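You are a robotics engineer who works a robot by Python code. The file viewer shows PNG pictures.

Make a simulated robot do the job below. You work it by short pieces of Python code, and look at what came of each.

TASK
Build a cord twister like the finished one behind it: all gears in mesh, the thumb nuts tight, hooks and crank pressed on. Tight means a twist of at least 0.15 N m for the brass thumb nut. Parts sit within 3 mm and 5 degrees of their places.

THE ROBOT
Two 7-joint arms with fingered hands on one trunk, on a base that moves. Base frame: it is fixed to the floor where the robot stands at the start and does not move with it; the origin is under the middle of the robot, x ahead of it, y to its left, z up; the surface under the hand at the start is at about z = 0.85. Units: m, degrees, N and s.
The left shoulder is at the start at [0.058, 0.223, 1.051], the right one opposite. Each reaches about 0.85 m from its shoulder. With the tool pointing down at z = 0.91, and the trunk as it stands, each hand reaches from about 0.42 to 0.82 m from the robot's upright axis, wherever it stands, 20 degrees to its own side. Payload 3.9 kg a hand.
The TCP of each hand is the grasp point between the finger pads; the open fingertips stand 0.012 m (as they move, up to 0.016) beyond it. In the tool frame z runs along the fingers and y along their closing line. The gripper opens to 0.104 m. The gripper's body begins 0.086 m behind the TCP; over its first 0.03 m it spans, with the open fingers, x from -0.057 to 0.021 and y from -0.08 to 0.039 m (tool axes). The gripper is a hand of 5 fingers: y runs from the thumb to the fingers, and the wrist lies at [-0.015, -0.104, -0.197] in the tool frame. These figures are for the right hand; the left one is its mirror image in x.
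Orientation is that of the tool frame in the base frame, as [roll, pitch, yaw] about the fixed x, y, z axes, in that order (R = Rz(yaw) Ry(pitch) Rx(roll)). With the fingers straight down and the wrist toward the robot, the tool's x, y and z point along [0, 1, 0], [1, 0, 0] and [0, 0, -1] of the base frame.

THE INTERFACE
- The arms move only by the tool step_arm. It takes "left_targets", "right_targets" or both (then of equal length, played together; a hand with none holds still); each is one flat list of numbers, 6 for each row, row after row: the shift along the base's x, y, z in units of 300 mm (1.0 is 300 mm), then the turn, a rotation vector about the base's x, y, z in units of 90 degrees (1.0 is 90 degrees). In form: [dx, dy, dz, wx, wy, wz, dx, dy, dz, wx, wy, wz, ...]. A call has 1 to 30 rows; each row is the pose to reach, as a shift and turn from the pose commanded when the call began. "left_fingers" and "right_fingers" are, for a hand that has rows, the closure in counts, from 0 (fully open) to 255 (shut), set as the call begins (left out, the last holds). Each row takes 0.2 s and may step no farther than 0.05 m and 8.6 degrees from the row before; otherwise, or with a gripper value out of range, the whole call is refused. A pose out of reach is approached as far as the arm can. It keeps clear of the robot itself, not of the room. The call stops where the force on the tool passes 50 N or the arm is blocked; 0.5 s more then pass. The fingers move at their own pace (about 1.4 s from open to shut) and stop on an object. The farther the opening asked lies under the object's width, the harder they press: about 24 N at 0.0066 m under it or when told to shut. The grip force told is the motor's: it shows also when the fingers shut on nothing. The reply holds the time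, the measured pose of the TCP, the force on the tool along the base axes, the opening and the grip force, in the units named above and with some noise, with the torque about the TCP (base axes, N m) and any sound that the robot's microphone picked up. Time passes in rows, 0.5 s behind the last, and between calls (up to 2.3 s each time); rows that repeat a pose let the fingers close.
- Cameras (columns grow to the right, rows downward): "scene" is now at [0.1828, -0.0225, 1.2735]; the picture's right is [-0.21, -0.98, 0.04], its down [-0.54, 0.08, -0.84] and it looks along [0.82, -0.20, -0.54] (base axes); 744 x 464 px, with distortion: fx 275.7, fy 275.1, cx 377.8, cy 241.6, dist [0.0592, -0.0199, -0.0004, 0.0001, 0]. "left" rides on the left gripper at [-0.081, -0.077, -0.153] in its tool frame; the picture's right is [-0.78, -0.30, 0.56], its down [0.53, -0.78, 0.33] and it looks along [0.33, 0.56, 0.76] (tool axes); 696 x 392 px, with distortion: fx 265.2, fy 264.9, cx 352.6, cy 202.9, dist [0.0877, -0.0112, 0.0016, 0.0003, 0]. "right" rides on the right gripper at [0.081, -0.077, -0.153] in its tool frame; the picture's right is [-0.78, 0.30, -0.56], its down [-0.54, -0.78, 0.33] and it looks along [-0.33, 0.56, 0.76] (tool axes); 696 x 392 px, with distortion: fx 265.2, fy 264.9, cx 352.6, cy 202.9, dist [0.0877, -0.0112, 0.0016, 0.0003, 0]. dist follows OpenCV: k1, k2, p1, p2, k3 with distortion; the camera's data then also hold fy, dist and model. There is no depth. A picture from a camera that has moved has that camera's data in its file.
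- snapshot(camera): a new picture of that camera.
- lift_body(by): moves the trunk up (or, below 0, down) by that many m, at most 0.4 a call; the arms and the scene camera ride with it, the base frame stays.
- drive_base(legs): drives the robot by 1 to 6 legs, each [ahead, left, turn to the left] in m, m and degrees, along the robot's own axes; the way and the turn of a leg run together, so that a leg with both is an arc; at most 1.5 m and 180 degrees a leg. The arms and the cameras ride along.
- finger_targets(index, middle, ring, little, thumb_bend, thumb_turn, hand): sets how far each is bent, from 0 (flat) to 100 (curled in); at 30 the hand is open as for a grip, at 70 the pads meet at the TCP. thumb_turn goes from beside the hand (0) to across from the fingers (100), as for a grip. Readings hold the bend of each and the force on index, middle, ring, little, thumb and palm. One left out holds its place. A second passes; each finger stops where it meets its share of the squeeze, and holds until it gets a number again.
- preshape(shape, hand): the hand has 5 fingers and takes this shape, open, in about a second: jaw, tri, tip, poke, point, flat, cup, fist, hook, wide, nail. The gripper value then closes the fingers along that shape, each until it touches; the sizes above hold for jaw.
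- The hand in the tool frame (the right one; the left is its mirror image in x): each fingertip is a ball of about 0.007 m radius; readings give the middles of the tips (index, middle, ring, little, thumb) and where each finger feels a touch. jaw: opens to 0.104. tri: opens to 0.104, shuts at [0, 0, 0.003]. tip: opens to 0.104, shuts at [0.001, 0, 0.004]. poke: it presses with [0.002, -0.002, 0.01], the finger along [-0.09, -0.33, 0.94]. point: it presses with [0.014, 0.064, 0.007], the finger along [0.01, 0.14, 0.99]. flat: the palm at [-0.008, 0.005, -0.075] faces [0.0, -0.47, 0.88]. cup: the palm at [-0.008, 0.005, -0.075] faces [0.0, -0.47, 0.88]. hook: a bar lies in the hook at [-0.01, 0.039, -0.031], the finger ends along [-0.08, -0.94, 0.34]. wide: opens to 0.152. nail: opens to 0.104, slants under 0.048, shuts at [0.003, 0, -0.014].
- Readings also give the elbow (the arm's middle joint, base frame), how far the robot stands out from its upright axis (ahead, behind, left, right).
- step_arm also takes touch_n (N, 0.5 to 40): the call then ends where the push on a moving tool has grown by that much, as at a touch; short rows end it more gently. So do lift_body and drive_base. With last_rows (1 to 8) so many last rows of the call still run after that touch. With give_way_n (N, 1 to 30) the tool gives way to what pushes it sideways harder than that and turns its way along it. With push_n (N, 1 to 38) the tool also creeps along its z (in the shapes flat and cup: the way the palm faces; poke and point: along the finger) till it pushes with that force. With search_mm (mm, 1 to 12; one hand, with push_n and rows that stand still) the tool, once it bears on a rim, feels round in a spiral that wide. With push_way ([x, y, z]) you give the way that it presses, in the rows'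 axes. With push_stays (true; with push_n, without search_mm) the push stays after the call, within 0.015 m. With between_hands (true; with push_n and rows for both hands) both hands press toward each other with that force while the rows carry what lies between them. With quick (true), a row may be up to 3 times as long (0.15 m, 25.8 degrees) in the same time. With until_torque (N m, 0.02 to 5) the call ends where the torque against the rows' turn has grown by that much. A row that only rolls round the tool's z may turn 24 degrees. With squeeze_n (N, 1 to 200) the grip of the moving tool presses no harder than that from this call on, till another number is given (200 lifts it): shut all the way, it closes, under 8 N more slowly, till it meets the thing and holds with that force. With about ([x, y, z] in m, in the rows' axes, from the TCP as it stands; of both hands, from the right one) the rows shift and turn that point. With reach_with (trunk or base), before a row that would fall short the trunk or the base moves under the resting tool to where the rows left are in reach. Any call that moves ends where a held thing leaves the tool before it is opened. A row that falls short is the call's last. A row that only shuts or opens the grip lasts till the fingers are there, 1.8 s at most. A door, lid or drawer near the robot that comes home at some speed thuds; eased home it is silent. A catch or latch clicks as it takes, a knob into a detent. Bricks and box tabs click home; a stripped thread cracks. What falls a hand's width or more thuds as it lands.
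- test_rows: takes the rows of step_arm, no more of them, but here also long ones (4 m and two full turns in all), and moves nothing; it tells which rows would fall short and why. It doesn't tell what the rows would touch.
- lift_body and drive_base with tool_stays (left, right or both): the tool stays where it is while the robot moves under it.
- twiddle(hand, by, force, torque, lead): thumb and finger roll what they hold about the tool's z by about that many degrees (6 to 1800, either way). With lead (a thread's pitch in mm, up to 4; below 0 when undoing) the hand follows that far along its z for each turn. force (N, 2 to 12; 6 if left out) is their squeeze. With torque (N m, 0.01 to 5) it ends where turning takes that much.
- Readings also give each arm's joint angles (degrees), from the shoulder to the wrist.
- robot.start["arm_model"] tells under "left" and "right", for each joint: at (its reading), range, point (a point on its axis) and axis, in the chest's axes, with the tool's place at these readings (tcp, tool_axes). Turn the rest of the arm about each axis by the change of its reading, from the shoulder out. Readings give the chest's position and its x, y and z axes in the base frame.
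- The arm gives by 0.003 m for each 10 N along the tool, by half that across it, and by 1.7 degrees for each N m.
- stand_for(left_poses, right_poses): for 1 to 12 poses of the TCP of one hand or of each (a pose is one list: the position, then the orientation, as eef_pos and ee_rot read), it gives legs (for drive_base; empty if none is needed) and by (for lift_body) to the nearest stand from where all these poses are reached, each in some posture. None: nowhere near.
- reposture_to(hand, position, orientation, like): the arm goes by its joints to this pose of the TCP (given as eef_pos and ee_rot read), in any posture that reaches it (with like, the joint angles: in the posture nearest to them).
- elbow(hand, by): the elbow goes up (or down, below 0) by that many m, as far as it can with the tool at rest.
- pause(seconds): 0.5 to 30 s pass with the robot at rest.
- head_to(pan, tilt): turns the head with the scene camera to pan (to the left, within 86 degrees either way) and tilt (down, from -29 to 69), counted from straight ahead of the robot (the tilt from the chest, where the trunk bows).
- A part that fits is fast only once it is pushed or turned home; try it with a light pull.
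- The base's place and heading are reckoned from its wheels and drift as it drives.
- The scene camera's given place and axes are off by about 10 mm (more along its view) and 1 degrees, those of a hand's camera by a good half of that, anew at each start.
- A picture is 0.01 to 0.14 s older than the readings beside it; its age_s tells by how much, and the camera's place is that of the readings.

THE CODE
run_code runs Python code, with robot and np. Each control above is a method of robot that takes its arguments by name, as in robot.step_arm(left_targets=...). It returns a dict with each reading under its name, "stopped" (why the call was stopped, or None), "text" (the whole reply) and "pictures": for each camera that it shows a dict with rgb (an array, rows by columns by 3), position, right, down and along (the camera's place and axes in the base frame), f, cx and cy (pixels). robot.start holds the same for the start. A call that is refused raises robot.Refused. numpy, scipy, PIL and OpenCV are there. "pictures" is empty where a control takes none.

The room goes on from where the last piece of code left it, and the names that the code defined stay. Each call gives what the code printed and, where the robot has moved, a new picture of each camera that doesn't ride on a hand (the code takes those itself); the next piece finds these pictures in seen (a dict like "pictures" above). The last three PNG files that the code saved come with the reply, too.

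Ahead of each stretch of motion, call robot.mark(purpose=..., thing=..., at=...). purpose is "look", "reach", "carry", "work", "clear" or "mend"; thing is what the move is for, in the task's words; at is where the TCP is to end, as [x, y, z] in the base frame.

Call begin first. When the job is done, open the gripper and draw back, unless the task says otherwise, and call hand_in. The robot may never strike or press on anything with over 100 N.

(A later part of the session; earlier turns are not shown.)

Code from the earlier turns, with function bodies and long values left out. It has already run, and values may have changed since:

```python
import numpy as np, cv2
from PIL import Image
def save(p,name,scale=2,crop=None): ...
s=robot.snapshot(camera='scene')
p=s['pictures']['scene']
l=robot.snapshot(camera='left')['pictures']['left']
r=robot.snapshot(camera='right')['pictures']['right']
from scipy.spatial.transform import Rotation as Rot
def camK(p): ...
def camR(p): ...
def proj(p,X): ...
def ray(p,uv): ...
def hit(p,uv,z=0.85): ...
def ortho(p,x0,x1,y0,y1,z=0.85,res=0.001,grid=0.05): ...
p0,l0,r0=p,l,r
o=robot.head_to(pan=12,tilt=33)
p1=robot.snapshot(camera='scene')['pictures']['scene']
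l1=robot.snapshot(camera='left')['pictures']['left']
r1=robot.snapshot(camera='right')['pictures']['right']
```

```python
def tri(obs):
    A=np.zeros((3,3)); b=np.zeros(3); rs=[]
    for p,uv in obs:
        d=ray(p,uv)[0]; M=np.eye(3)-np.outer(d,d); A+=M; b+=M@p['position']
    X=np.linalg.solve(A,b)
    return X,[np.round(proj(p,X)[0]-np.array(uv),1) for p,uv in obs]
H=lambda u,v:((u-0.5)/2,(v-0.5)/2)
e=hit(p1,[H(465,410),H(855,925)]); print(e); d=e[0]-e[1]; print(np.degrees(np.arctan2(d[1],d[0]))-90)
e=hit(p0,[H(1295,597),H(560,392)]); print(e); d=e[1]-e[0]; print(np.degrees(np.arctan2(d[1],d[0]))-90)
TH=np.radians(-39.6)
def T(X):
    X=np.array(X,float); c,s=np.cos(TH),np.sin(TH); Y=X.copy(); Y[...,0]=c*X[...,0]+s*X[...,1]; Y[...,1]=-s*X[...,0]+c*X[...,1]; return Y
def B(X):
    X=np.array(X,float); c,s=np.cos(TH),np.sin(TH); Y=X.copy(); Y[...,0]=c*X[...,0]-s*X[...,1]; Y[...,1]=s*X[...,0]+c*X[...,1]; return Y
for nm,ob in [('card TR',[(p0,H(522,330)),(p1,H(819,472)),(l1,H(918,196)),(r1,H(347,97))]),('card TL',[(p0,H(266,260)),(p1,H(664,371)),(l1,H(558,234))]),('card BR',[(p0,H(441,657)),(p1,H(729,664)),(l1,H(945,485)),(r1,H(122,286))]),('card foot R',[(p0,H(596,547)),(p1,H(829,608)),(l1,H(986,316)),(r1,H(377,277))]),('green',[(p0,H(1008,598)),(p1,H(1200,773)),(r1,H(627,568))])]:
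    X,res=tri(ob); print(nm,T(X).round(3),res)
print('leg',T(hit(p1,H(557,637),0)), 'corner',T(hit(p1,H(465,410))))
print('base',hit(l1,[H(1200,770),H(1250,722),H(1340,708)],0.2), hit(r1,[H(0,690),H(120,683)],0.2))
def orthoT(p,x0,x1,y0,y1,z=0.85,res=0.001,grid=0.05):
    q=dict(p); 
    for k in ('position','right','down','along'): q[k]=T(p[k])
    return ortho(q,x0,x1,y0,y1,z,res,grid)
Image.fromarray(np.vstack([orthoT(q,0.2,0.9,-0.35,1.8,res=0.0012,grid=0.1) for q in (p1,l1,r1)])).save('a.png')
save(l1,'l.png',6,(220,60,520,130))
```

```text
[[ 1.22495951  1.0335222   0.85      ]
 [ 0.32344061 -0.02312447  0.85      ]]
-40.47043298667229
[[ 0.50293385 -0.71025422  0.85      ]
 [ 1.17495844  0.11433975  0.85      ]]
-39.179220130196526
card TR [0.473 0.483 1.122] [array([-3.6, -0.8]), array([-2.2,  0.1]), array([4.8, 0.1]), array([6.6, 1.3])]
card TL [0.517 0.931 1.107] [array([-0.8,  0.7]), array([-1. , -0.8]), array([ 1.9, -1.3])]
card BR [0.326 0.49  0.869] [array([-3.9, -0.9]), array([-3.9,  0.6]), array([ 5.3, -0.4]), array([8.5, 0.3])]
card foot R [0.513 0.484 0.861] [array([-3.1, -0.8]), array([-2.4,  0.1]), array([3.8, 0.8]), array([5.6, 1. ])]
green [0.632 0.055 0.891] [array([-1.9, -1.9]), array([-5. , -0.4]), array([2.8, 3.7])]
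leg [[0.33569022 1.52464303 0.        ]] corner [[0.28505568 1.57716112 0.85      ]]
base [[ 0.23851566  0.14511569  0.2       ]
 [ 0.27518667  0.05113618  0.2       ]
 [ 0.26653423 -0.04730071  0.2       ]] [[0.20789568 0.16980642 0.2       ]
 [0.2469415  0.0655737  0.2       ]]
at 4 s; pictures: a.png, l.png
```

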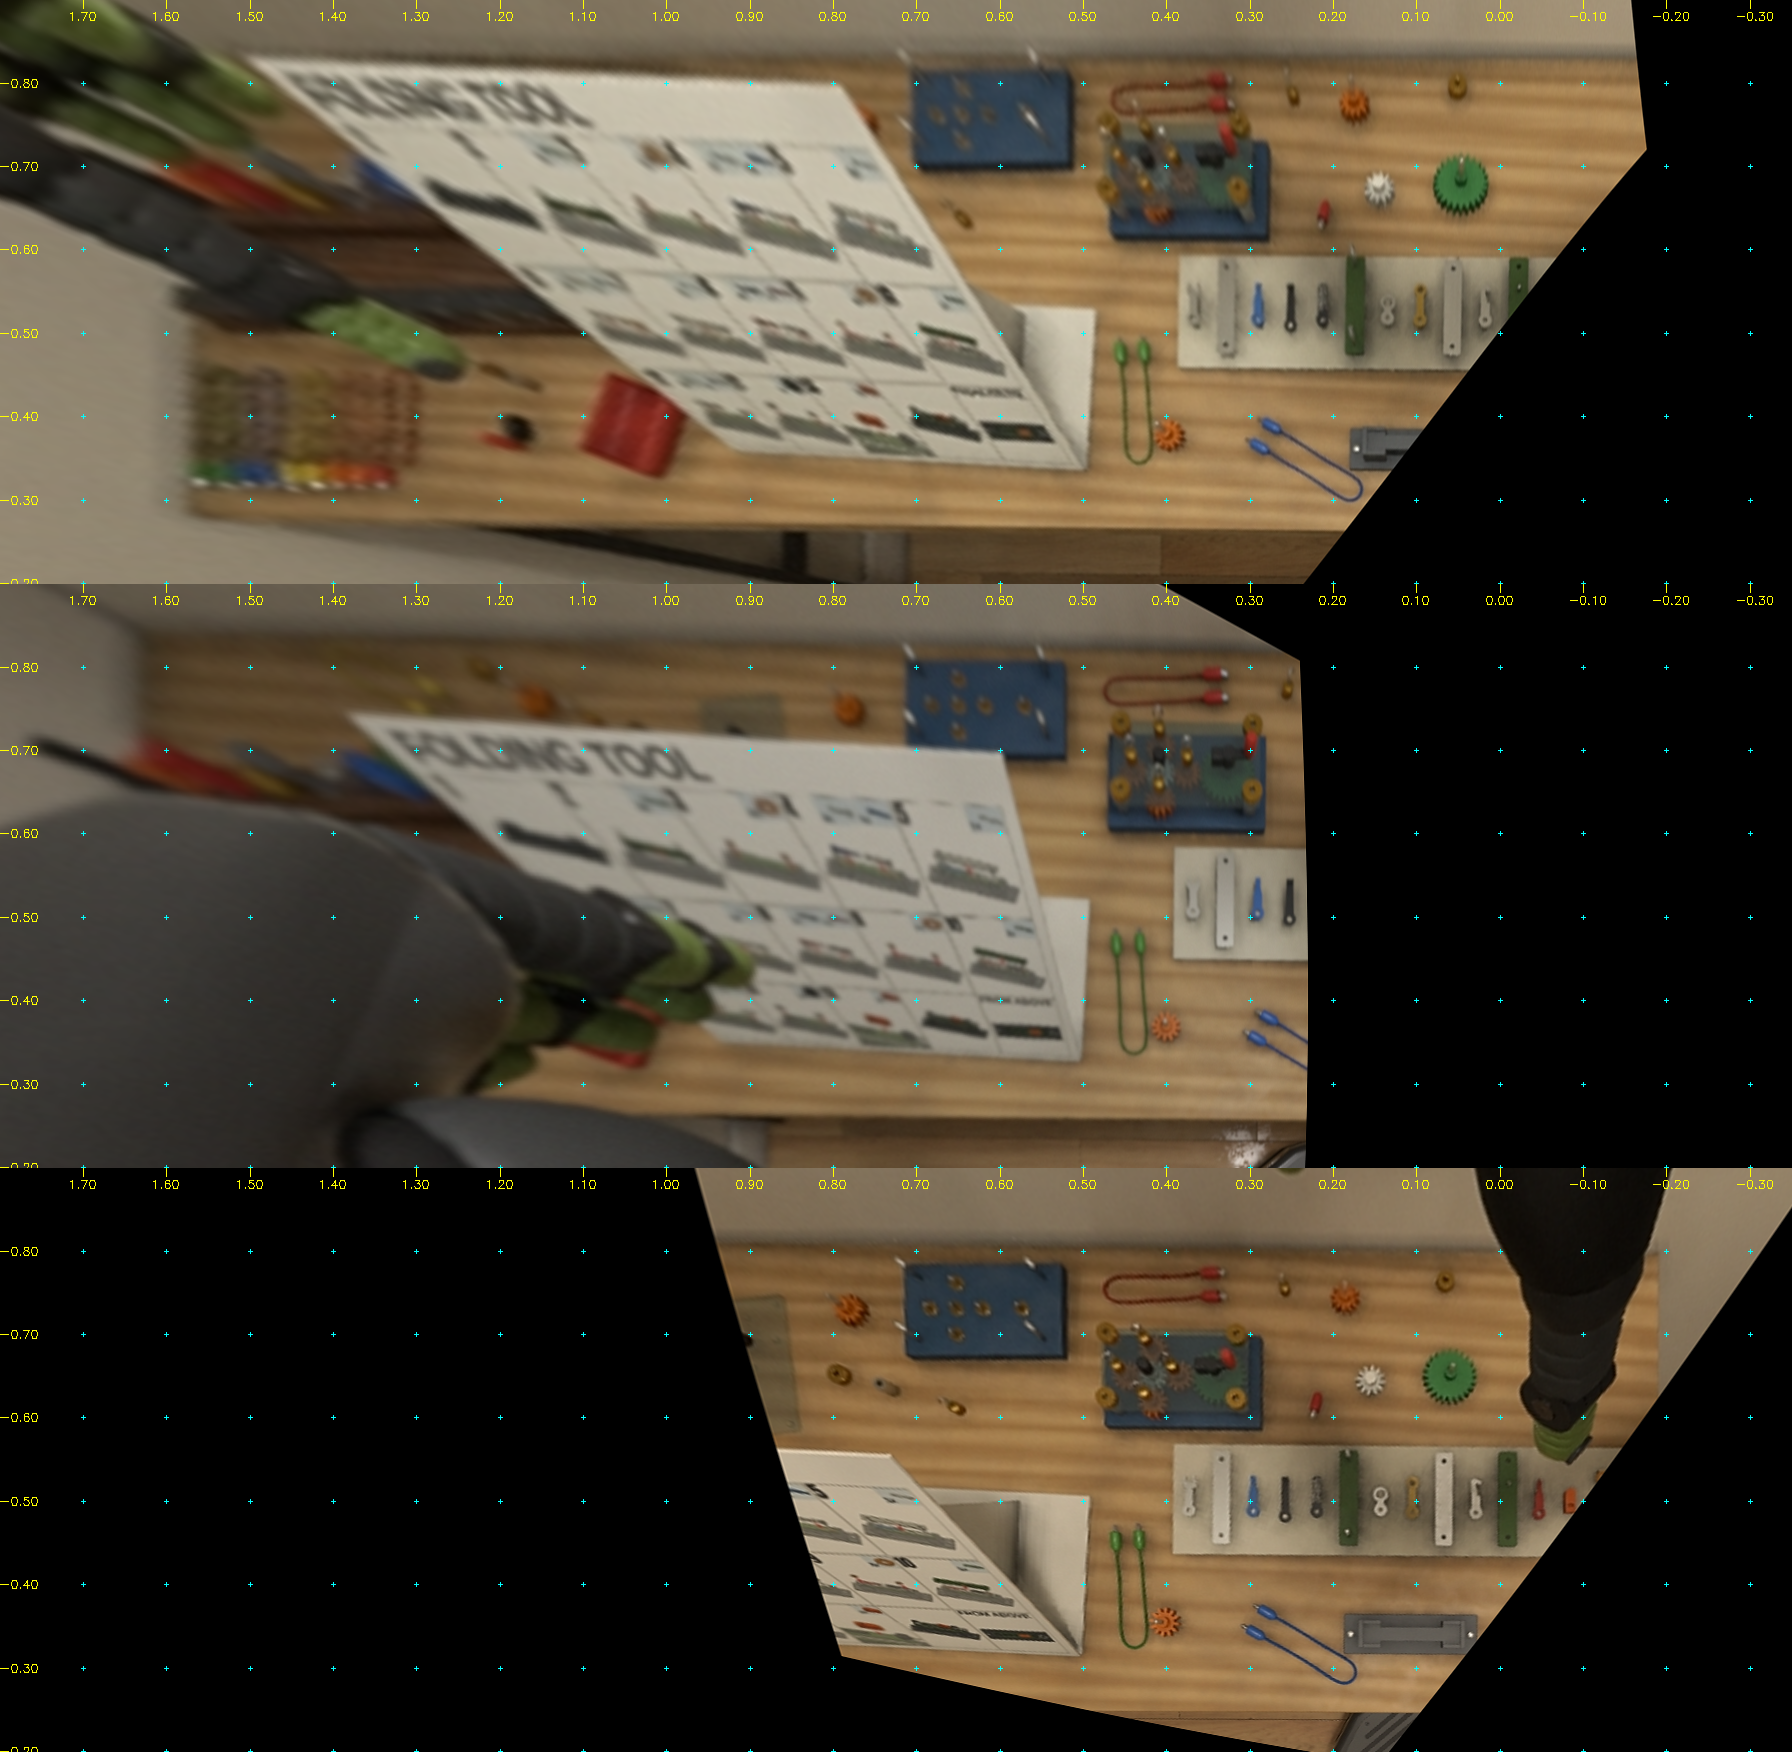

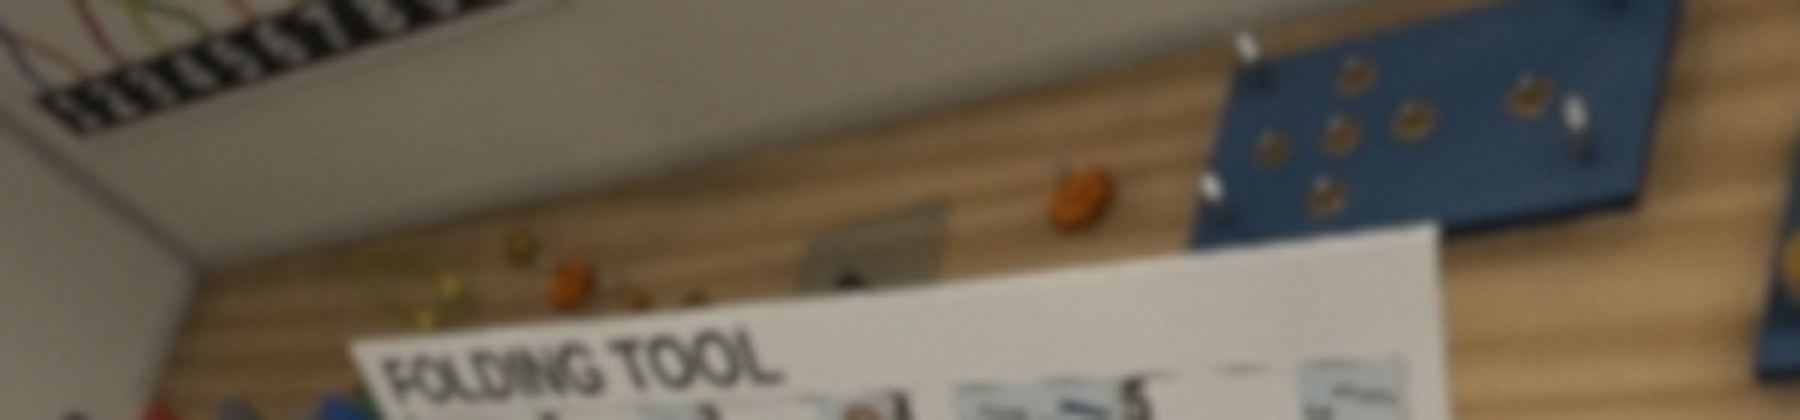

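```python
LOG=[]
def brief(o,h='right'):
    ks=['t',h+'_eef_pos',h+'_ee_rot',h+'_wrist_force',h+'_moment',h+'_opening',h+'_grasp_force',h+'_finger forces',h+'_joint angles',h+'_elbow','chest position','robot x, y, heading']
    print(' | '.join('%s=%s'%(k.replace(h+'_',''),o.get(k)) for k in ks)); print('stopped:',o.get('stopped'))
    known=set(o.keys())
    for ln in o['text'].split('\n'):
        if ln.split(':')[0] not in known: print('  >>',ln)
d=B([0.0,0.33,0])
robot.mark(purpose='reach',thing='the base of the cord twister',at=[0.428+d[0],-0.186+d[1],1.342])
o=robot.drive_base(legs=[[float(d[0]),float(d[1]),0]]); brief(o)
o=robot.head_to(pan=-20,tilt=66)
p2=robot.snapshot(camera='scene')['pictures']['scene']; save(p2,'a.png',2)
l2=robot.snapshot(camera='left')['pictures']['left']; save(l2,'l.png')
r2=robot.snapshot(camera='right')['pictures']['right']; save(r2,'r.png')
```

```text
t=7.2 | eef_pos=[0.6381, 0.0759, 1.3413] | ee_rot=[-179.6, 0.2, 90.5] | wrist_force=[-0.1, -0.5, -0.7] | moment=[-0.02, -0.03, 0.0] | opening=0.1038 | grasp_force=0.0 | finger forces=[0.0, 0.0, 0.0, 0.1, 0.1, 0.0] | joint angles=[109.4, 41.8, -59.3, 104.1, -98.7, 111.0, -122.8] | elbow=[0.461, -0.1697, 1.357] | chest position=[0.1827, 0.2582, 1.259] | robot x, y, heading=[0.2085, 0.2538, 0.5]
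stopped: None
at 9 s; pictures: scene, a.png, l.png, r.png
```

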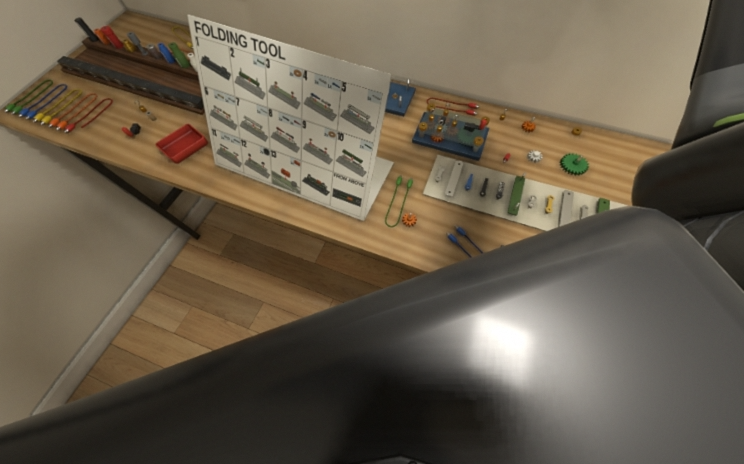

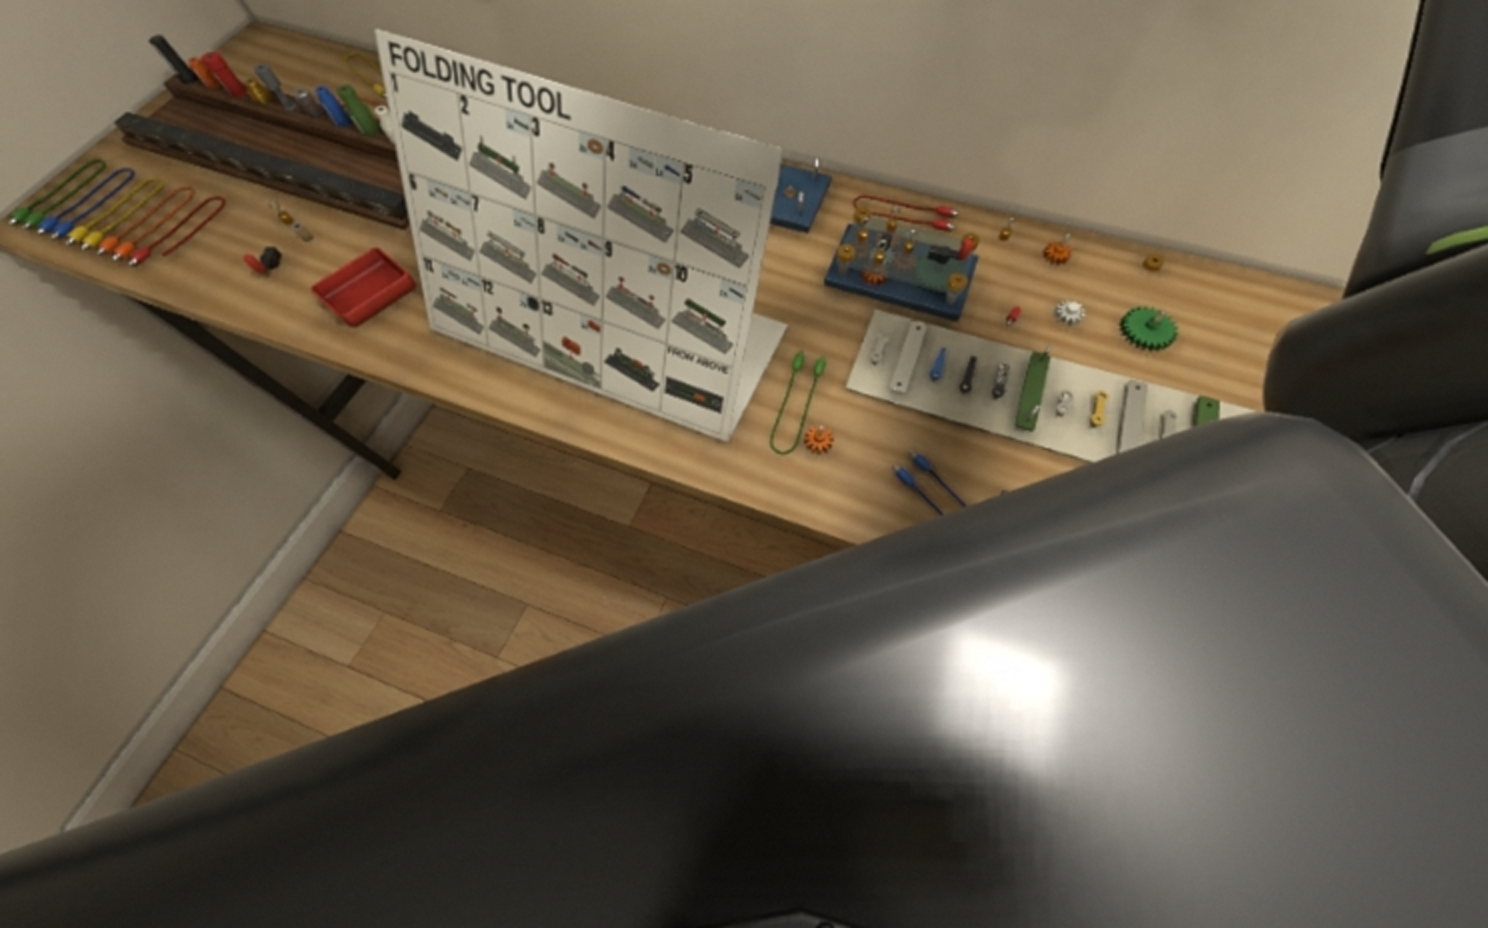

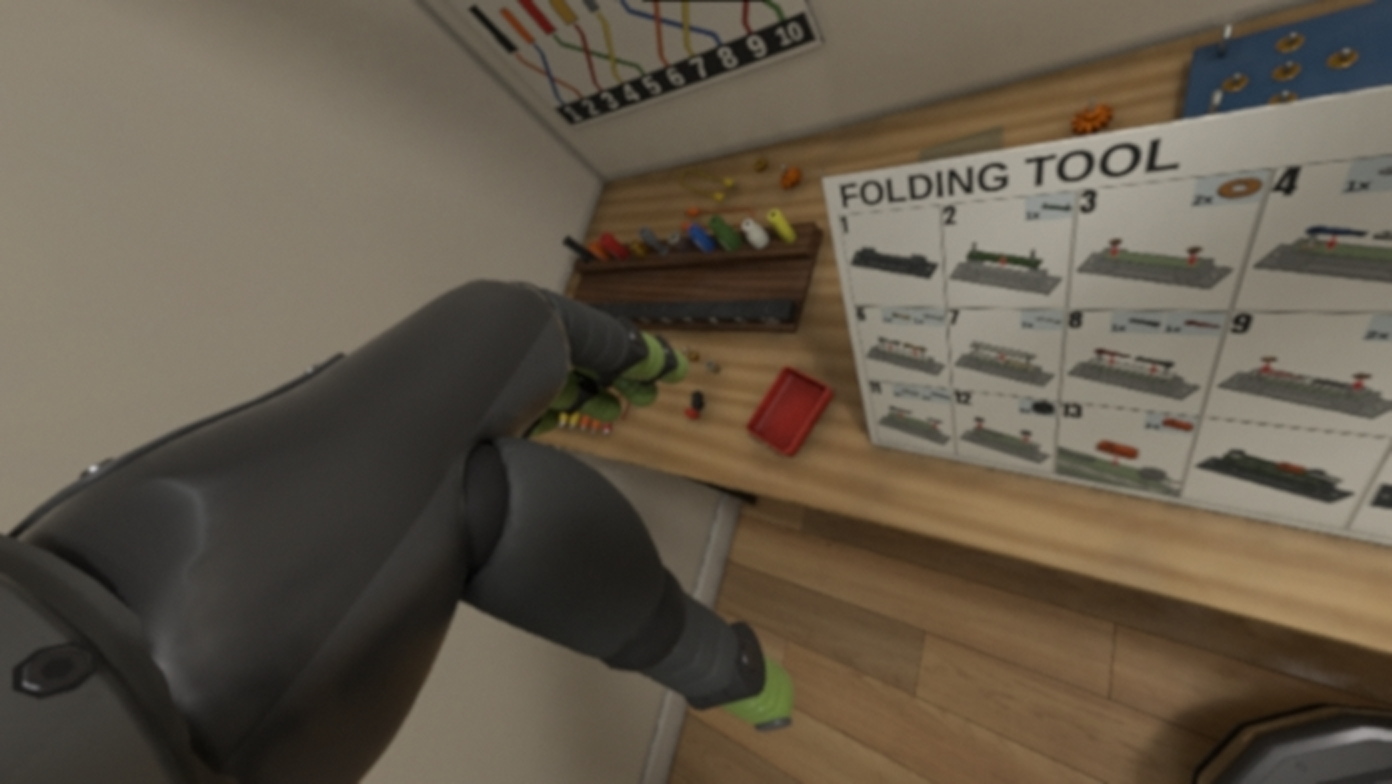

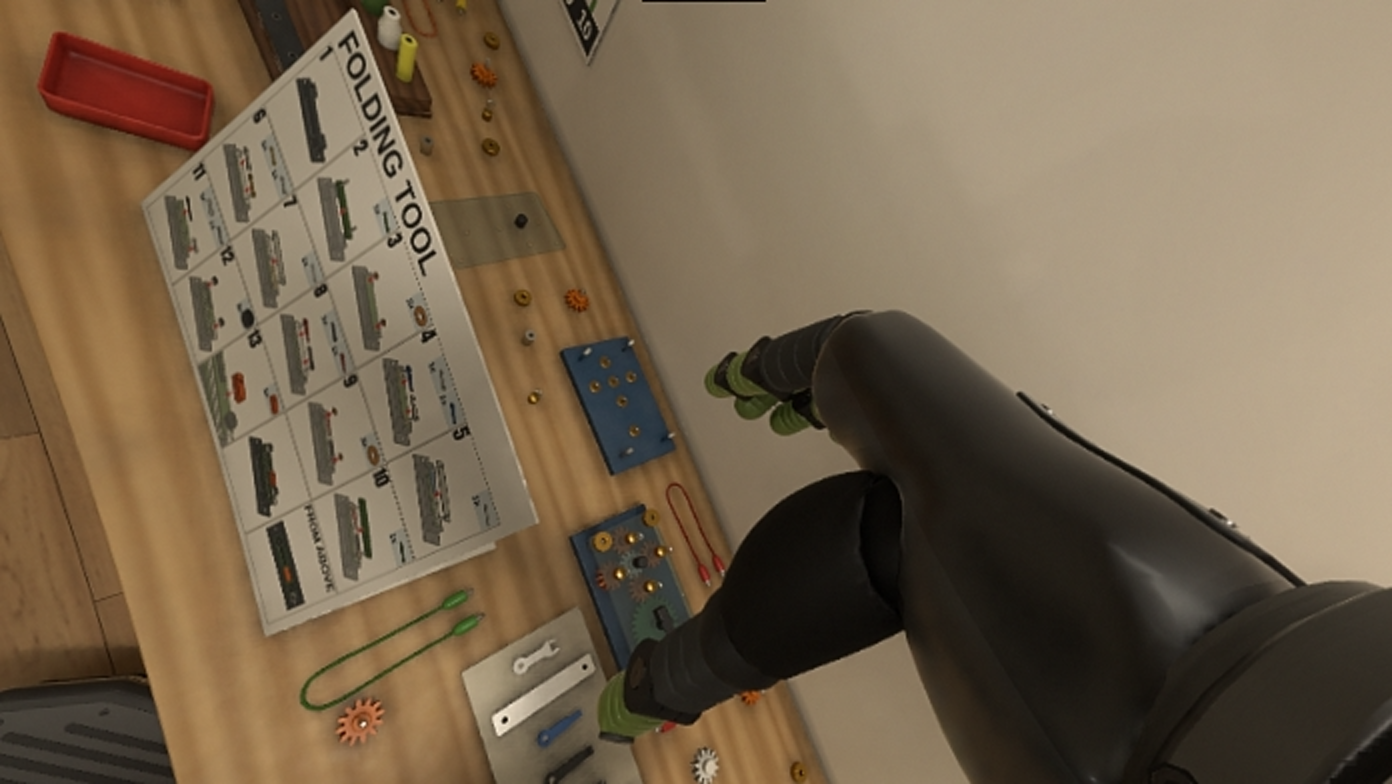

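```python
Image.fromarray(np.vstack([orthoT(q,0.25,0.85,0.0,1.4,res=0.0008,grid=0.1) for q in (r2,p2)])).save('a.png')
AM=robot.start['arm_model']
def fk(h,q,cp,cR,full=False):
    m=AM[h]; R=np.eye(3); t=np.zeros(3); pts=[]; axs=[]
    for i in range(7):
        a=np.array(m['axis'][i]); a/=np.linalg.norm(a); pt=np.array(m['point'][i])
        pts.append(R@pt+t); axs.append(R@a)
        Ri=Rot.from_rotvec(a*np.radians(q[i]-m['at'][i])).as_matrix()
        t=R@(pt-Ri@pt)+t; R=R@Ri
    P=cR@(R@np.array(m['tcp'])+t)+cp; Rt=cR@R@np.array(m['tool_axes']).T
    if full: return P,Rt,np.array(pts)@cR.T+cp,np.array(axs)@cR.T
    return P,Rt
def chest(o): return np.array(o['chest position']),np.array(o['chest axes']).T
def pose(o,h='right'): return np.array(o[h+'_eef_pos']),Rot.from_euler('xyz',o[h+'_ee_rot'],degrees=True).as_matrix()
for h in ('left','right'):
    P,Rt,pts,axs=fk(h,o[h+'_joint angles'],*chest(o),full=True); print(P,o[h+'_eef_pos']); print(Rot.from_matrix(Rt).as_euler('xyz',degrees=True)); print(pts.round(3)); print(((pts-P)@Rt).round(3)); print((axs@Rt).round(3))
    print(np.linalg.norm(pts[3]-pts[1]),np.linalg.norm(pts[5]-pts[3]))
print(o['chest axes'])
```

```text
[0.67703925 0.48771966 1.29263394] [0.6771, 0.4883, 1.2926]
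[1.79848567e+02 1.36290950e-01 9.06286089e+01]
[[0.219 0.411 1.259]
 [0.218 0.481 1.259]
 [0.293 0.545 1.257]
 [0.476 0.684 1.267]
 [0.518 0.633 1.34 ]
 [0.572 0.502 1.489]
 [0.605 0.502 1.446]]
[[-0.071 -0.459  0.032]
 [-0.002 -0.459  0.032]
 [ 0.061 -0.384  0.034]
 [ 0.199 -0.199  0.024]
 [ 0.147 -0.157 -0.048]
 [ 0.015 -0.104 -0.197]
 [ 0.015 -0.071 -0.153]]
[[-1.    -0.001  0.002]
 [-0.002  0.03  -1.   ]
 [-0.642 -0.766 -0.022]
 [-0.575  0.463  0.674]
 [ 0.641 -0.257  0.723]
 [-0.707 -0.565  0.425]
 [-0.    -0.602 -0.799]]
0.32815645573297125 0.3030305240863511
[0.63685619 0.07612724 1.34286572] [0.6384, 0.0757, 1.3417]
[-1.79877474e+02 -1.50090232e-02  9.06798441e+01]
[[ 0.222  0.104  1.259]
 [ 0.223  0.035  1.259]
 [ 0.292 -0.03   1.284]
 [ 0.463 -0.168  1.354]
 [ 0.496 -0.102  1.419]
 [ 0.533  0.06   1.54 ]
 [ 0.566  0.06   1.496]]
[[ 0.033 -0.414  0.084]
 [-0.036 -0.414  0.084]
 [-0.102 -0.346  0.06 ]
 [-0.242 -0.177 -0.01 ]
 [-0.176 -0.143 -0.076]
 [-0.015 -0.104 -0.197]
 [-0.015 -0.071 -0.153]]
[[-1.    -0.002 -0.   ]
 [-0.001  0.333  0.943]
 [-0.667  0.702 -0.248]
 [-0.379 -0.608 -0.698]
 [ 0.784  0.189 -0.591]
 [ 0.543 -0.671  0.505]
 [ 0.     0.602  0.799]]
0.3281288150599091 0.30309002619803843
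[[0.9999, 0.0103, -0.0032], [-0.0103, 0.9999, -0.0001], [0.0032, 0.0001, 1.0]]
at 9 s; pictures: a.png
```

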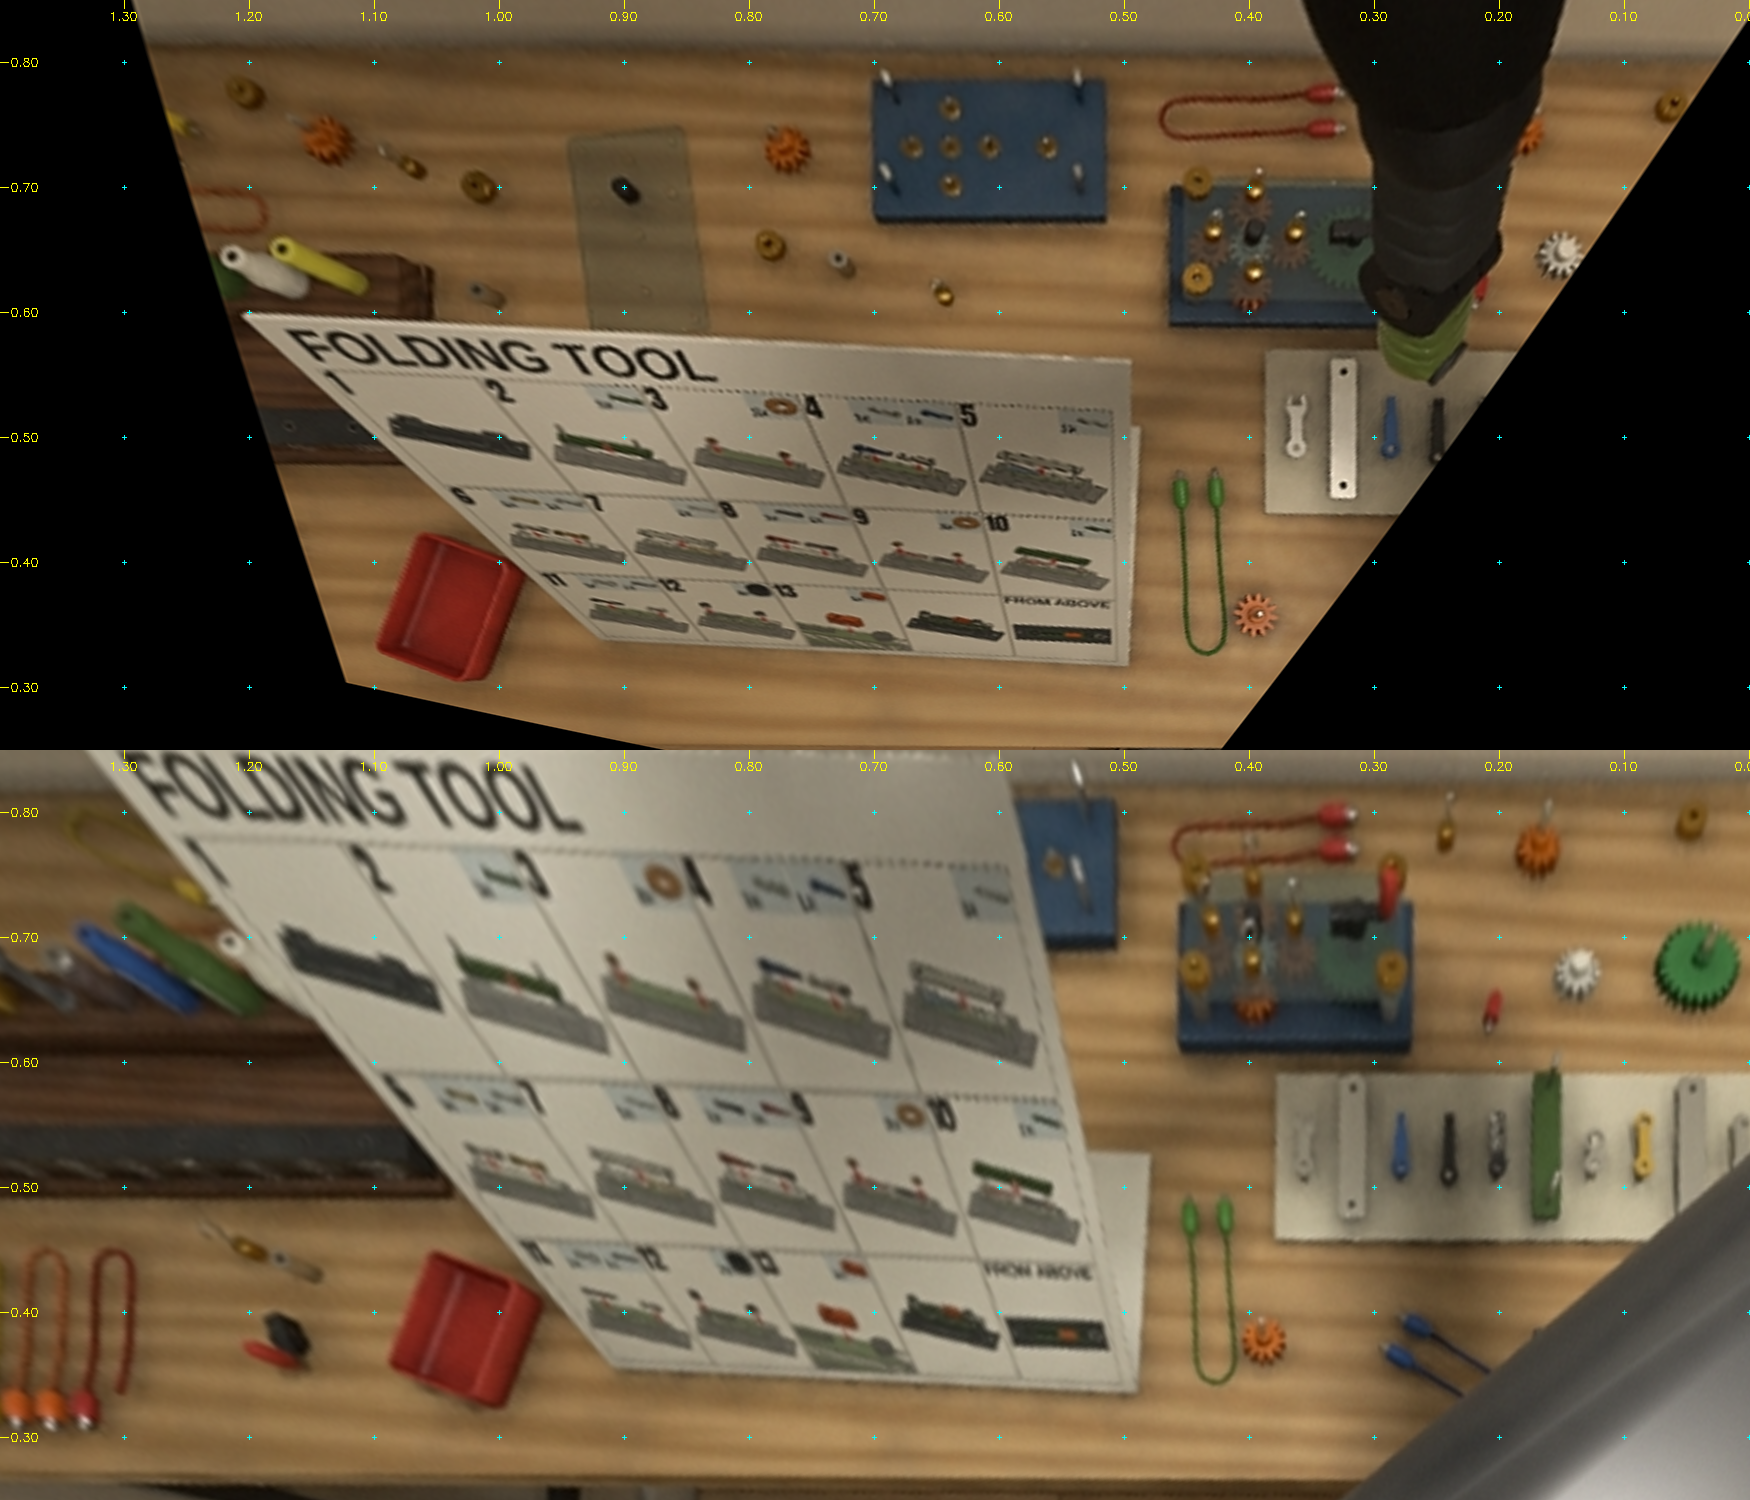

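```python
a=robot.snapshot(camera='right'); b=robot.snapshot(camera='right')
print(a['text'],a['taken']); pa,pb=a['pictures']['right'],b['pictures']['right']
print(pa['position'],pb['position'],r2['position'],pa['right'],np.abs(pa['rgb'].astype(int)-pb['rgb']).mean())
RT=Rot.from_euler('z',TH).as_matrix()
def Rtool(phi,tilt=(0,0)):
    # tool z down, tool y at phi deg from bench normal toward bench-left
    R=Rot.from_euler('xyz',[180,0,90+phi+np.degrees(TH)],degrees=True).as_matrix()
    return R@Rot.from_rotvec(np.radians([tilt[0],tilt[1],0])).as_matrix()
def phi_of(R): y=T(R[:,1]); return np.degrees(np.arctan2(y[1],y[0]))
def chest_at(u,v,hd,low=0.0):
    R=Rot.from_euler('z',np.radians(hd)+TH).as_matrix(); k=low/0.2
    return B([u,v,0])+R@np.array([-0.028+0.049*k,0,1.258-low]),R@Rot.from_euler('y',9.7*k,degrees=True).as_matrix()
def ik(h,P,R,q0,cp,cR,elb=None,it=60):
    q=np.array(q0,float); lim=np.array(AM[h]['range'])
    for _ in range(it):
        p_,R_,pts,axs=fk(h,q,cp,cR,True)
        e=np.r_[P-p_,0.3*Rot.from_matrix(R@R_.T).as_rotvec()]
        J=np.r_[np.cross(axs,p_-pts).T,0.3*axs.T]
        Ji=J.T@np.linalg.inv(J@J.T+1e-4*np.eye(6)); dq=Ji@e
        if elb is not None:
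            Je=np.cross(axs,pts[3]-pts); Je[3:]=0; N=np.eye(7)-np.linalg.pinv(J)@J
            g=N@(Je.T@(elb-pts[3])); dq+=8*g
        m=np.abs(dq).max(); 
        if m>0.25: dq*=0.25/m
        q=np.clip(q+np.degrees(dq),lim[:,0],lim[:,1])
        if m<1e-4: break
    return q,np.linalg.norm(e)
CARD=np.array([[0.325,0.49,0.85],[0.35,0.93,0.85],[0.505,0.93,1.12],[0.48,0.49,1.12]])
_s,_t=np.meshgrid(np.linspace(0,1,45),np.linspace(0,1,25)); _s=_s.ravel()[:,None]; _t=_t.ravel()[:,None]
CARDP=(CARD[0]*(1-_s)+CARD[1]*_s)*(1-_t)+(CARD[3]*(1-_s)+CARD[2]*_s)*_t
def segd(Pts,a,b):
    d=b-a; t=np.clip((Pts-a)@d/(d@d),0,1); return np.linalg.norm(Pts-a-t[:,None]*d,axis=1).min()
def clear(h,q,cp,cR):
    P,R,pts,axs=fk(h,q,cp,cR,True); sx=1 if h=='right' else -1
    L=lambda v:T(P+R@np.array([v[0]*sx,v[1],v[2]]))
    pts=T(pts)
    segs={'upper':(pts[1],pts[3],0.06),'fore':(pts[3],pts[5],0.06),'hand':(pts[5],L([-0.015,-0.01,-0.07]),0.05),'cam':(L([0.0,-0.077,-0.16]),L([0.085,-0.085,-0.165]),0.028)}
    return {k:round(segd(CARDP,a,b)-r,3) for k,(a,b,r) in segs.items()},pts[3].round(3)
qR=np.array(o['right_joint angles'])
for st in [(0,0.33,40),(0,0.45,40),(0.05,0.48,40),(0.05,0.55,40),(0.08,0.45,60),(0.08,0.55,60)]:
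    cp,cR=chest_at(*st); print('stand',st,'shoulder',T(fk('right',qR,cp,cR,True)[2][1]).round(3))
    for nm,tg,ph in [('green',(0.65,0.055,0.88),0),('basefar',(0.77,0.68,0.90),0),('basefar',(0.77,0.68,0.90),30),('basenear',(0.73,0.56,0.89),0),('or3',(0.73,0.77,0.88),30),('plate',(0.69,0.89,0.87),50)]:
        sh=fk('right',qR,cp,cR,True)[2][1]
        q,e=ik('right',B(tg),Rtool(ph),qR,cp,cR,elb=sh+B([0.25,-0.05,0.15]))
        print('  ',nm,ph,round(e,3),q.round(0),clear('right',q,cp,cR))
```

```text
taken 
[0.5609 0.1548 1.4942] [0.5609 0.1548 1.4942] [0.5609 0.1548 1.4942] [ 0.3056 -0.7729  0.5561] 3.2644667780905468
stand (0, 0.33, 40) shoulder [0.151 0.166 1.258]
Traceback (most recent call last):
  File "code7", line 45, in <module>
    q,e=ik('right',B(tg),Rtool(ph),qR,cp,cR,elb=sh+B([0.25,-0.05,0.15]))
        ~~^^^^^^^^^^^^^^^^^^^^^^^^^^^^^^^^^^^^^^^^^^^^^^^^^^^^^^^^^^^^^^
  File "code7", line 23, in ik
    g=N@(Je.T@(elb-pts[3])); dq+=8*g
         ~~~~^^~~~~~~~~~~~
ValueError: matmul: Input operand 1 has a mismatch in its core dimension 0, with gufunc signature (n?,k),(k,m?)->(n?,m?) (size 3 is different from 7)
at 9 s; pictures: none, as the robot has not moved
```

```python
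def ik(h,P,R,q0,cp,cR,elb=None,it=80):
    q=np.array(q0,float); lim=np.array(AM[h]['range'])
    for _ in range(it):
        p_,R_,pts,axs=fk(h,q,cp,cR,True)
        e=np.r_[P-p_,0.3*Rot.from_matrix(R@R_.T).as_rotvec()]
        J=np.r_[np.cross(axs,p_-pts).T,0.3*axs.T]
        Ji=J.T@np.linalg.inv(J@J.T+1e-4*np.eye(6)); dq=Ji@e
        if elb is not None:
            Je=np.cross(axs,pts[3]-pts); Je[3:]=0; N=np.eye(7)-np.linalg.pinv(J)@J
            g=N@(Je@(elb-pts[3])); dq+=8*g
        m=np.abs(dq).max(); 
        if m>0.25: dq*=0.25/m
        q=np.clip(q+np.degrees(dq),lim[:,0],lim[:,1])
        if m<1e-4: break
    return q,np.linalg.norm(e)
np.set_printoptions(suppress=True,linewidth=200,legacy='1.25')
for st in [(0,0.33,40),(0,0.45,40),(0.05,0.48,40),(0.05,0.55,40),(0.08,0.45,60),(0.08,0.55,60)]:
    cp,cR=chest_at(*st); print('stand',st,'shoulder',T(fk('right',qR,cp,cR,True)[2][1]).round(3))
    for nm,tg,ph in [('green',(0.65,0.055,0.88),0),('basefar',(0.77,0.68,0.90),0),('basefar',(0.77,0.68,0.90),30),('basenear',(0.73,0.56,0.89),0),('or3',(0.73,0.77,0.88),30),('plate',(0.69,0.89,0.87),50)]:
        sh=fk('right',qR,cp,cR,True)[2][1]
        q,e=ik('right',B(tg),Rtool(ph),qR,cp,cR,elb=sh+B([0.25,-0.05,0.15]))
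        print('  ',nm,ph,round(e,3),q.round(0),clear('right',q,cp,cR))
```

```text
stand (0, 0.33, 40) shoulder [0.151 0.166 1.258]
   green 0 0.042 [ -36.  113.  -28.   96. -164.   18.  -43.] ({'upper': 0.42, 'fore': 0.396, 'hand': 0.406, 'cam': 0.343}, array([ 0.412, -0.014,  1.344]))
   basefar 0 0.109 [  75.    4. -100.   16. -123.   53. -109.] ({'upper': 0.099, 'fore': -0.039, 'hand': 0.06, 'cam': 0.11}, array([0.397, 0.365, 1.17 ]))
   basefar 30 0.113 [  73.    8. -101.   16. -100.   38. -150.] ({'upper': 0.107, 'fore': -0.004, 'hand': 0.093, 'cam': 0.098}, array([0.408, 0.344, 1.161]))
   basenear 0 0.0 [  76.    5. -108.    9. -106.   49. -120.] ({'upper': 0.101, 'fore': -0.009, 'hand': 0.096, 'cam': 0.141}, array([0.401, 0.359, 1.171]))
   or3 30 0.133 [  72.   -3. -109.    6.  -93.   34. -147.] ({'upper': 0.093, 'fore': -0.056, 'hand': 0.053, 'cam': 0.057}, array([0.364, 0.391, 1.151]))
   plate 50 0.236 [  67.   -9. -100.    4.  -90.   32. -171.] ({'upper': 0.097, 'fore': -0.057, 'hand': 0.026, 'cam': 0.004}, array([0.332, 0.407, 1.129]))
stand (0, 0.45, 40) shoulder [0.151 0.286 1.258]
   green 0 0.009 [   7.  103.  -67.   83. -164.    4.  -65.] ({'upper': 0.349, 'fore': 0.391, 'hand': 0.407, 'cam': 0.34}, array([0.359, 0.039, 1.316]))
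   basefar 0 0.032 [  76.   11. -105.   16. -111.   49. -118.] ({'upper': 0.03, 'fore': -0.029, 'hand': 0.105, 'cam': 0.15}, array([0.422, 0.453, 1.177]))
   basefar 30 0.033 [  76.   16. -101.   16.  -89.   37. -162.] ({'upper': 0.034, 'fore': -0.021, 'hand': 0.135, 'cam': 0.13}, array([0.434, 0.429, 1.175]))
   basenear 0 0.0 [  96.   29. -146.   59. -103.   38.  -88.] ({'upper': 0.139, 'fore': 0.035, 'hand': 0.096, 'cam': 0.141}, array([0.47 , 0.361, 1.271]))
   or3 30 0.059 [  73.    8. -104.   16.  -97.   36. -149.] ({'upper': 0.027, 'fore': -0.058, 'hand': 0.085, 'cam': 0.09}, array([0.407, 0.466, 1.16 ]))
   plate 50 0.15 [  69.    2.  -97.   16.  -94.   34. -160.] ({'upper': 0.038, 'fore': -0.056, 'hand': 0.048, 'cam': 0.03}, array([0.378, 0.49 , 1.139]))
stand (0.05, 0.48, 40) shoulder [0.201 0.316 1.258]
   green 0 0.014 [  42.  108. -100.   89. -164.    4.  -73.] ({'upper': 0.296, 'fore': 0.392, 'hand': 0.407, 'cam': 0.34}, array([0.361, 0.035, 1.317]))
   basefar 0 0.0 [  89.   17. -137.   42.  -95.   45.  -98.] ({'upper': 0.064, 'fore': 0.04, 'hand': 0.127, 'cam': 0.169}, array([0.497, 0.456, 1.238]))
   basefar 30 0.0 [  92.   23. -141.   47.  -81.   25. -134.] ({'upper': 0.092, 'fore': 0.06, 'hand': 0.151, 'cam': 0.142}, array([0.511, 0.422, 1.252]))
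   basenear 0 0.013 [ 102.   35. -147.   79. -118.   42.  -71.] ({'upper': 0.164, 'fore': 0.058, 'hand': 0.094, 'cam': 0.137}, array([0.525, 0.354, 1.299]))
   or3 30 0.0 [  83.    9. -134.   30.  -80.   31. -136.] ({'upper': 0.025, 'fore': 0.002, 'hand': 0.11, 'cam': 0.11}, array([0.472, 0.492, 1.204]))
   plate 50 0.071 [  72.    2. -103.   19.  -92.   33. -160.] ({'upper': 0.001, 'fore': -0.058, 'hand': 0.074, 'cam': 0.053}, array([0.433, 0.524, 1.156]))
stand (0.05, 0.55, 40) shoulder [0.201 0.386 1.258]
   green 0 0.106 [  83.  114. -124.   76.  -65.   15. -172.] ({'upper': 0.268, 'fore': 0.378, 'hand': 0.408, 'cam': 0.349}, array([0.309, 0.075, 1.262]))
   basefar 0 0.0 [  96.   27. -144.   60. -103.   41.  -87.] ({'upper': 0.096, 'fore': 0.065, 'hand': 0.127, 'cam': 0.169}, array([0.518, 0.469, 1.275]))
   basefar 30 0.005 [  98.   33. -147.   62.  -92.   19. -124.] ({'upper': 0.11, 'fore': 0.08, 'hand': 0.15, 'cam': 0.141}, array([0.524, 0.439, 1.282]))
   basenear 0 0.047 [ 106.   46. -147.   87. -127.   41.  -70.] ({'upper': 0.157, 'fore': 0.062, 'hand': 0.09, 'cam': 0.129}, array([0.525, 0.361, 1.309]))
   or3 30 0.0 [  91.   22. -140.   55.  -98.   26. -115.] ({'upper': 0.072, 'fore': 0.04, 'hand': 0.11, 'cam': 0.11}, array([0.509, 0.499, 1.251]))
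   plate 50 0.025 [  76.    3. -120.   16.  -66.   31. -172.] ({'upper': 0.006, 'fore': -0.037, 'hand': 0.096, 'cam': 0.074}, array([0.444, 0.588, 1.171]))
stand (0.08, 0.45, 60) shoulder [0.278 0.347 1.258]
   green 0 0.016 [  72.  139. -131.   98. -164.    5.  -85.] ({'upper': 0.223, 'fore': 0.392, 'hand': 0.407, 'cam': 0.34}, array([0.36 , 0.035, 1.317]))
   basefar 0 0.0 [ 101.   45. -144.   74. -114.   51.  -71.] ({'upper': 0.118, 'fore': 0.1, 'hand': 0.127, 'cam': 0.169}, array([0.591, 0.442, 1.289]))
   basefar 30 0.014 [ 104.   52. -147.   78. -120.   30.  -94.] ({'upper': 0.134, 'fore': 0.119, 'hand': 0.149, 'cam': 0.138}, array([0.6  , 0.402, 1.295]))
   basenear 0 0.052 [ 111.   65. -147.  101. -134.   57.  -61.] ({'upper': 0.164, 'fore': 0.079, 'hand': 0.09, 'cam': 0.128}, array([0.603, 0.324, 1.296]))
   or3 30 0.0 [  94.   39. -138.   68. -117.   35.  -93.] ({'upper': 0.092, 'fore': 0.077, 'hand': 0.11, 'cam': 0.11}, array([0.58 , 0.475, 1.264]))
   plate 50 0.0 [  83.   23. -129.   39.  -86.   27. -139.] ({'upper': 0.036, 'fore': 0.026, 'hand': 0.096, 'cam': 0.073}, array([0.528, 0.555, 1.209]))
stand (0.08, 0.55, 60) shoulder [0.278 0.447 1.258]
   green 0 0.189 [  94.  147. -122.   75.  -66.   26. -172.] ({'upper': 0.188, 'fore': 0.346, 'hand': 0.403, 'cam': 0.362}, array([0.313, 0.122, 1.229]))
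   basefar 0 0.041 [ 110.   61. -147.   91. -127.   52.  -68.] ({'upper': 0.109, 'fore': 0.106, 'hand': 0.122, 'cam': 0.159}, array([0.604, 0.447, 1.3  ]))
   basefar 30 0.055 [ 113.   71. -147.   91. -132.   32.  -97.] ({'upper': 0.114, 'fore': 0.123, 'hand': 0.149, 'cam': 0.133}, array([0.601, 0.395, 1.291]))
   basenear 0 0.0 [  50.   91.  -84.  109. -145.   60.  -76.] ({'upper': 0.128, 'fore': 0.071, 'hand': 0.096, 'cam': 0.141}, array([0.569, 0.295, 1.25 ]))
   or3 30 0.019 [ 104.   53. -147.   87. -133.   34.  -80.] ({'upper': 0.099, 'fore': 0.085, 'hand': 0.106, 'cam': 0.102}, array([0.601, 0.496, 1.292]))
   plate 50 0.0 [  94.   40. -138.   71. -118.   24. -106.] ({'upper': 0.08, 'fore': 0.063, 'hand': 0.096, 'cam': 0.073}, array([0.581, 0.574, 1.261]))
at 9 s; pictures: none, as the robot has not moved
```

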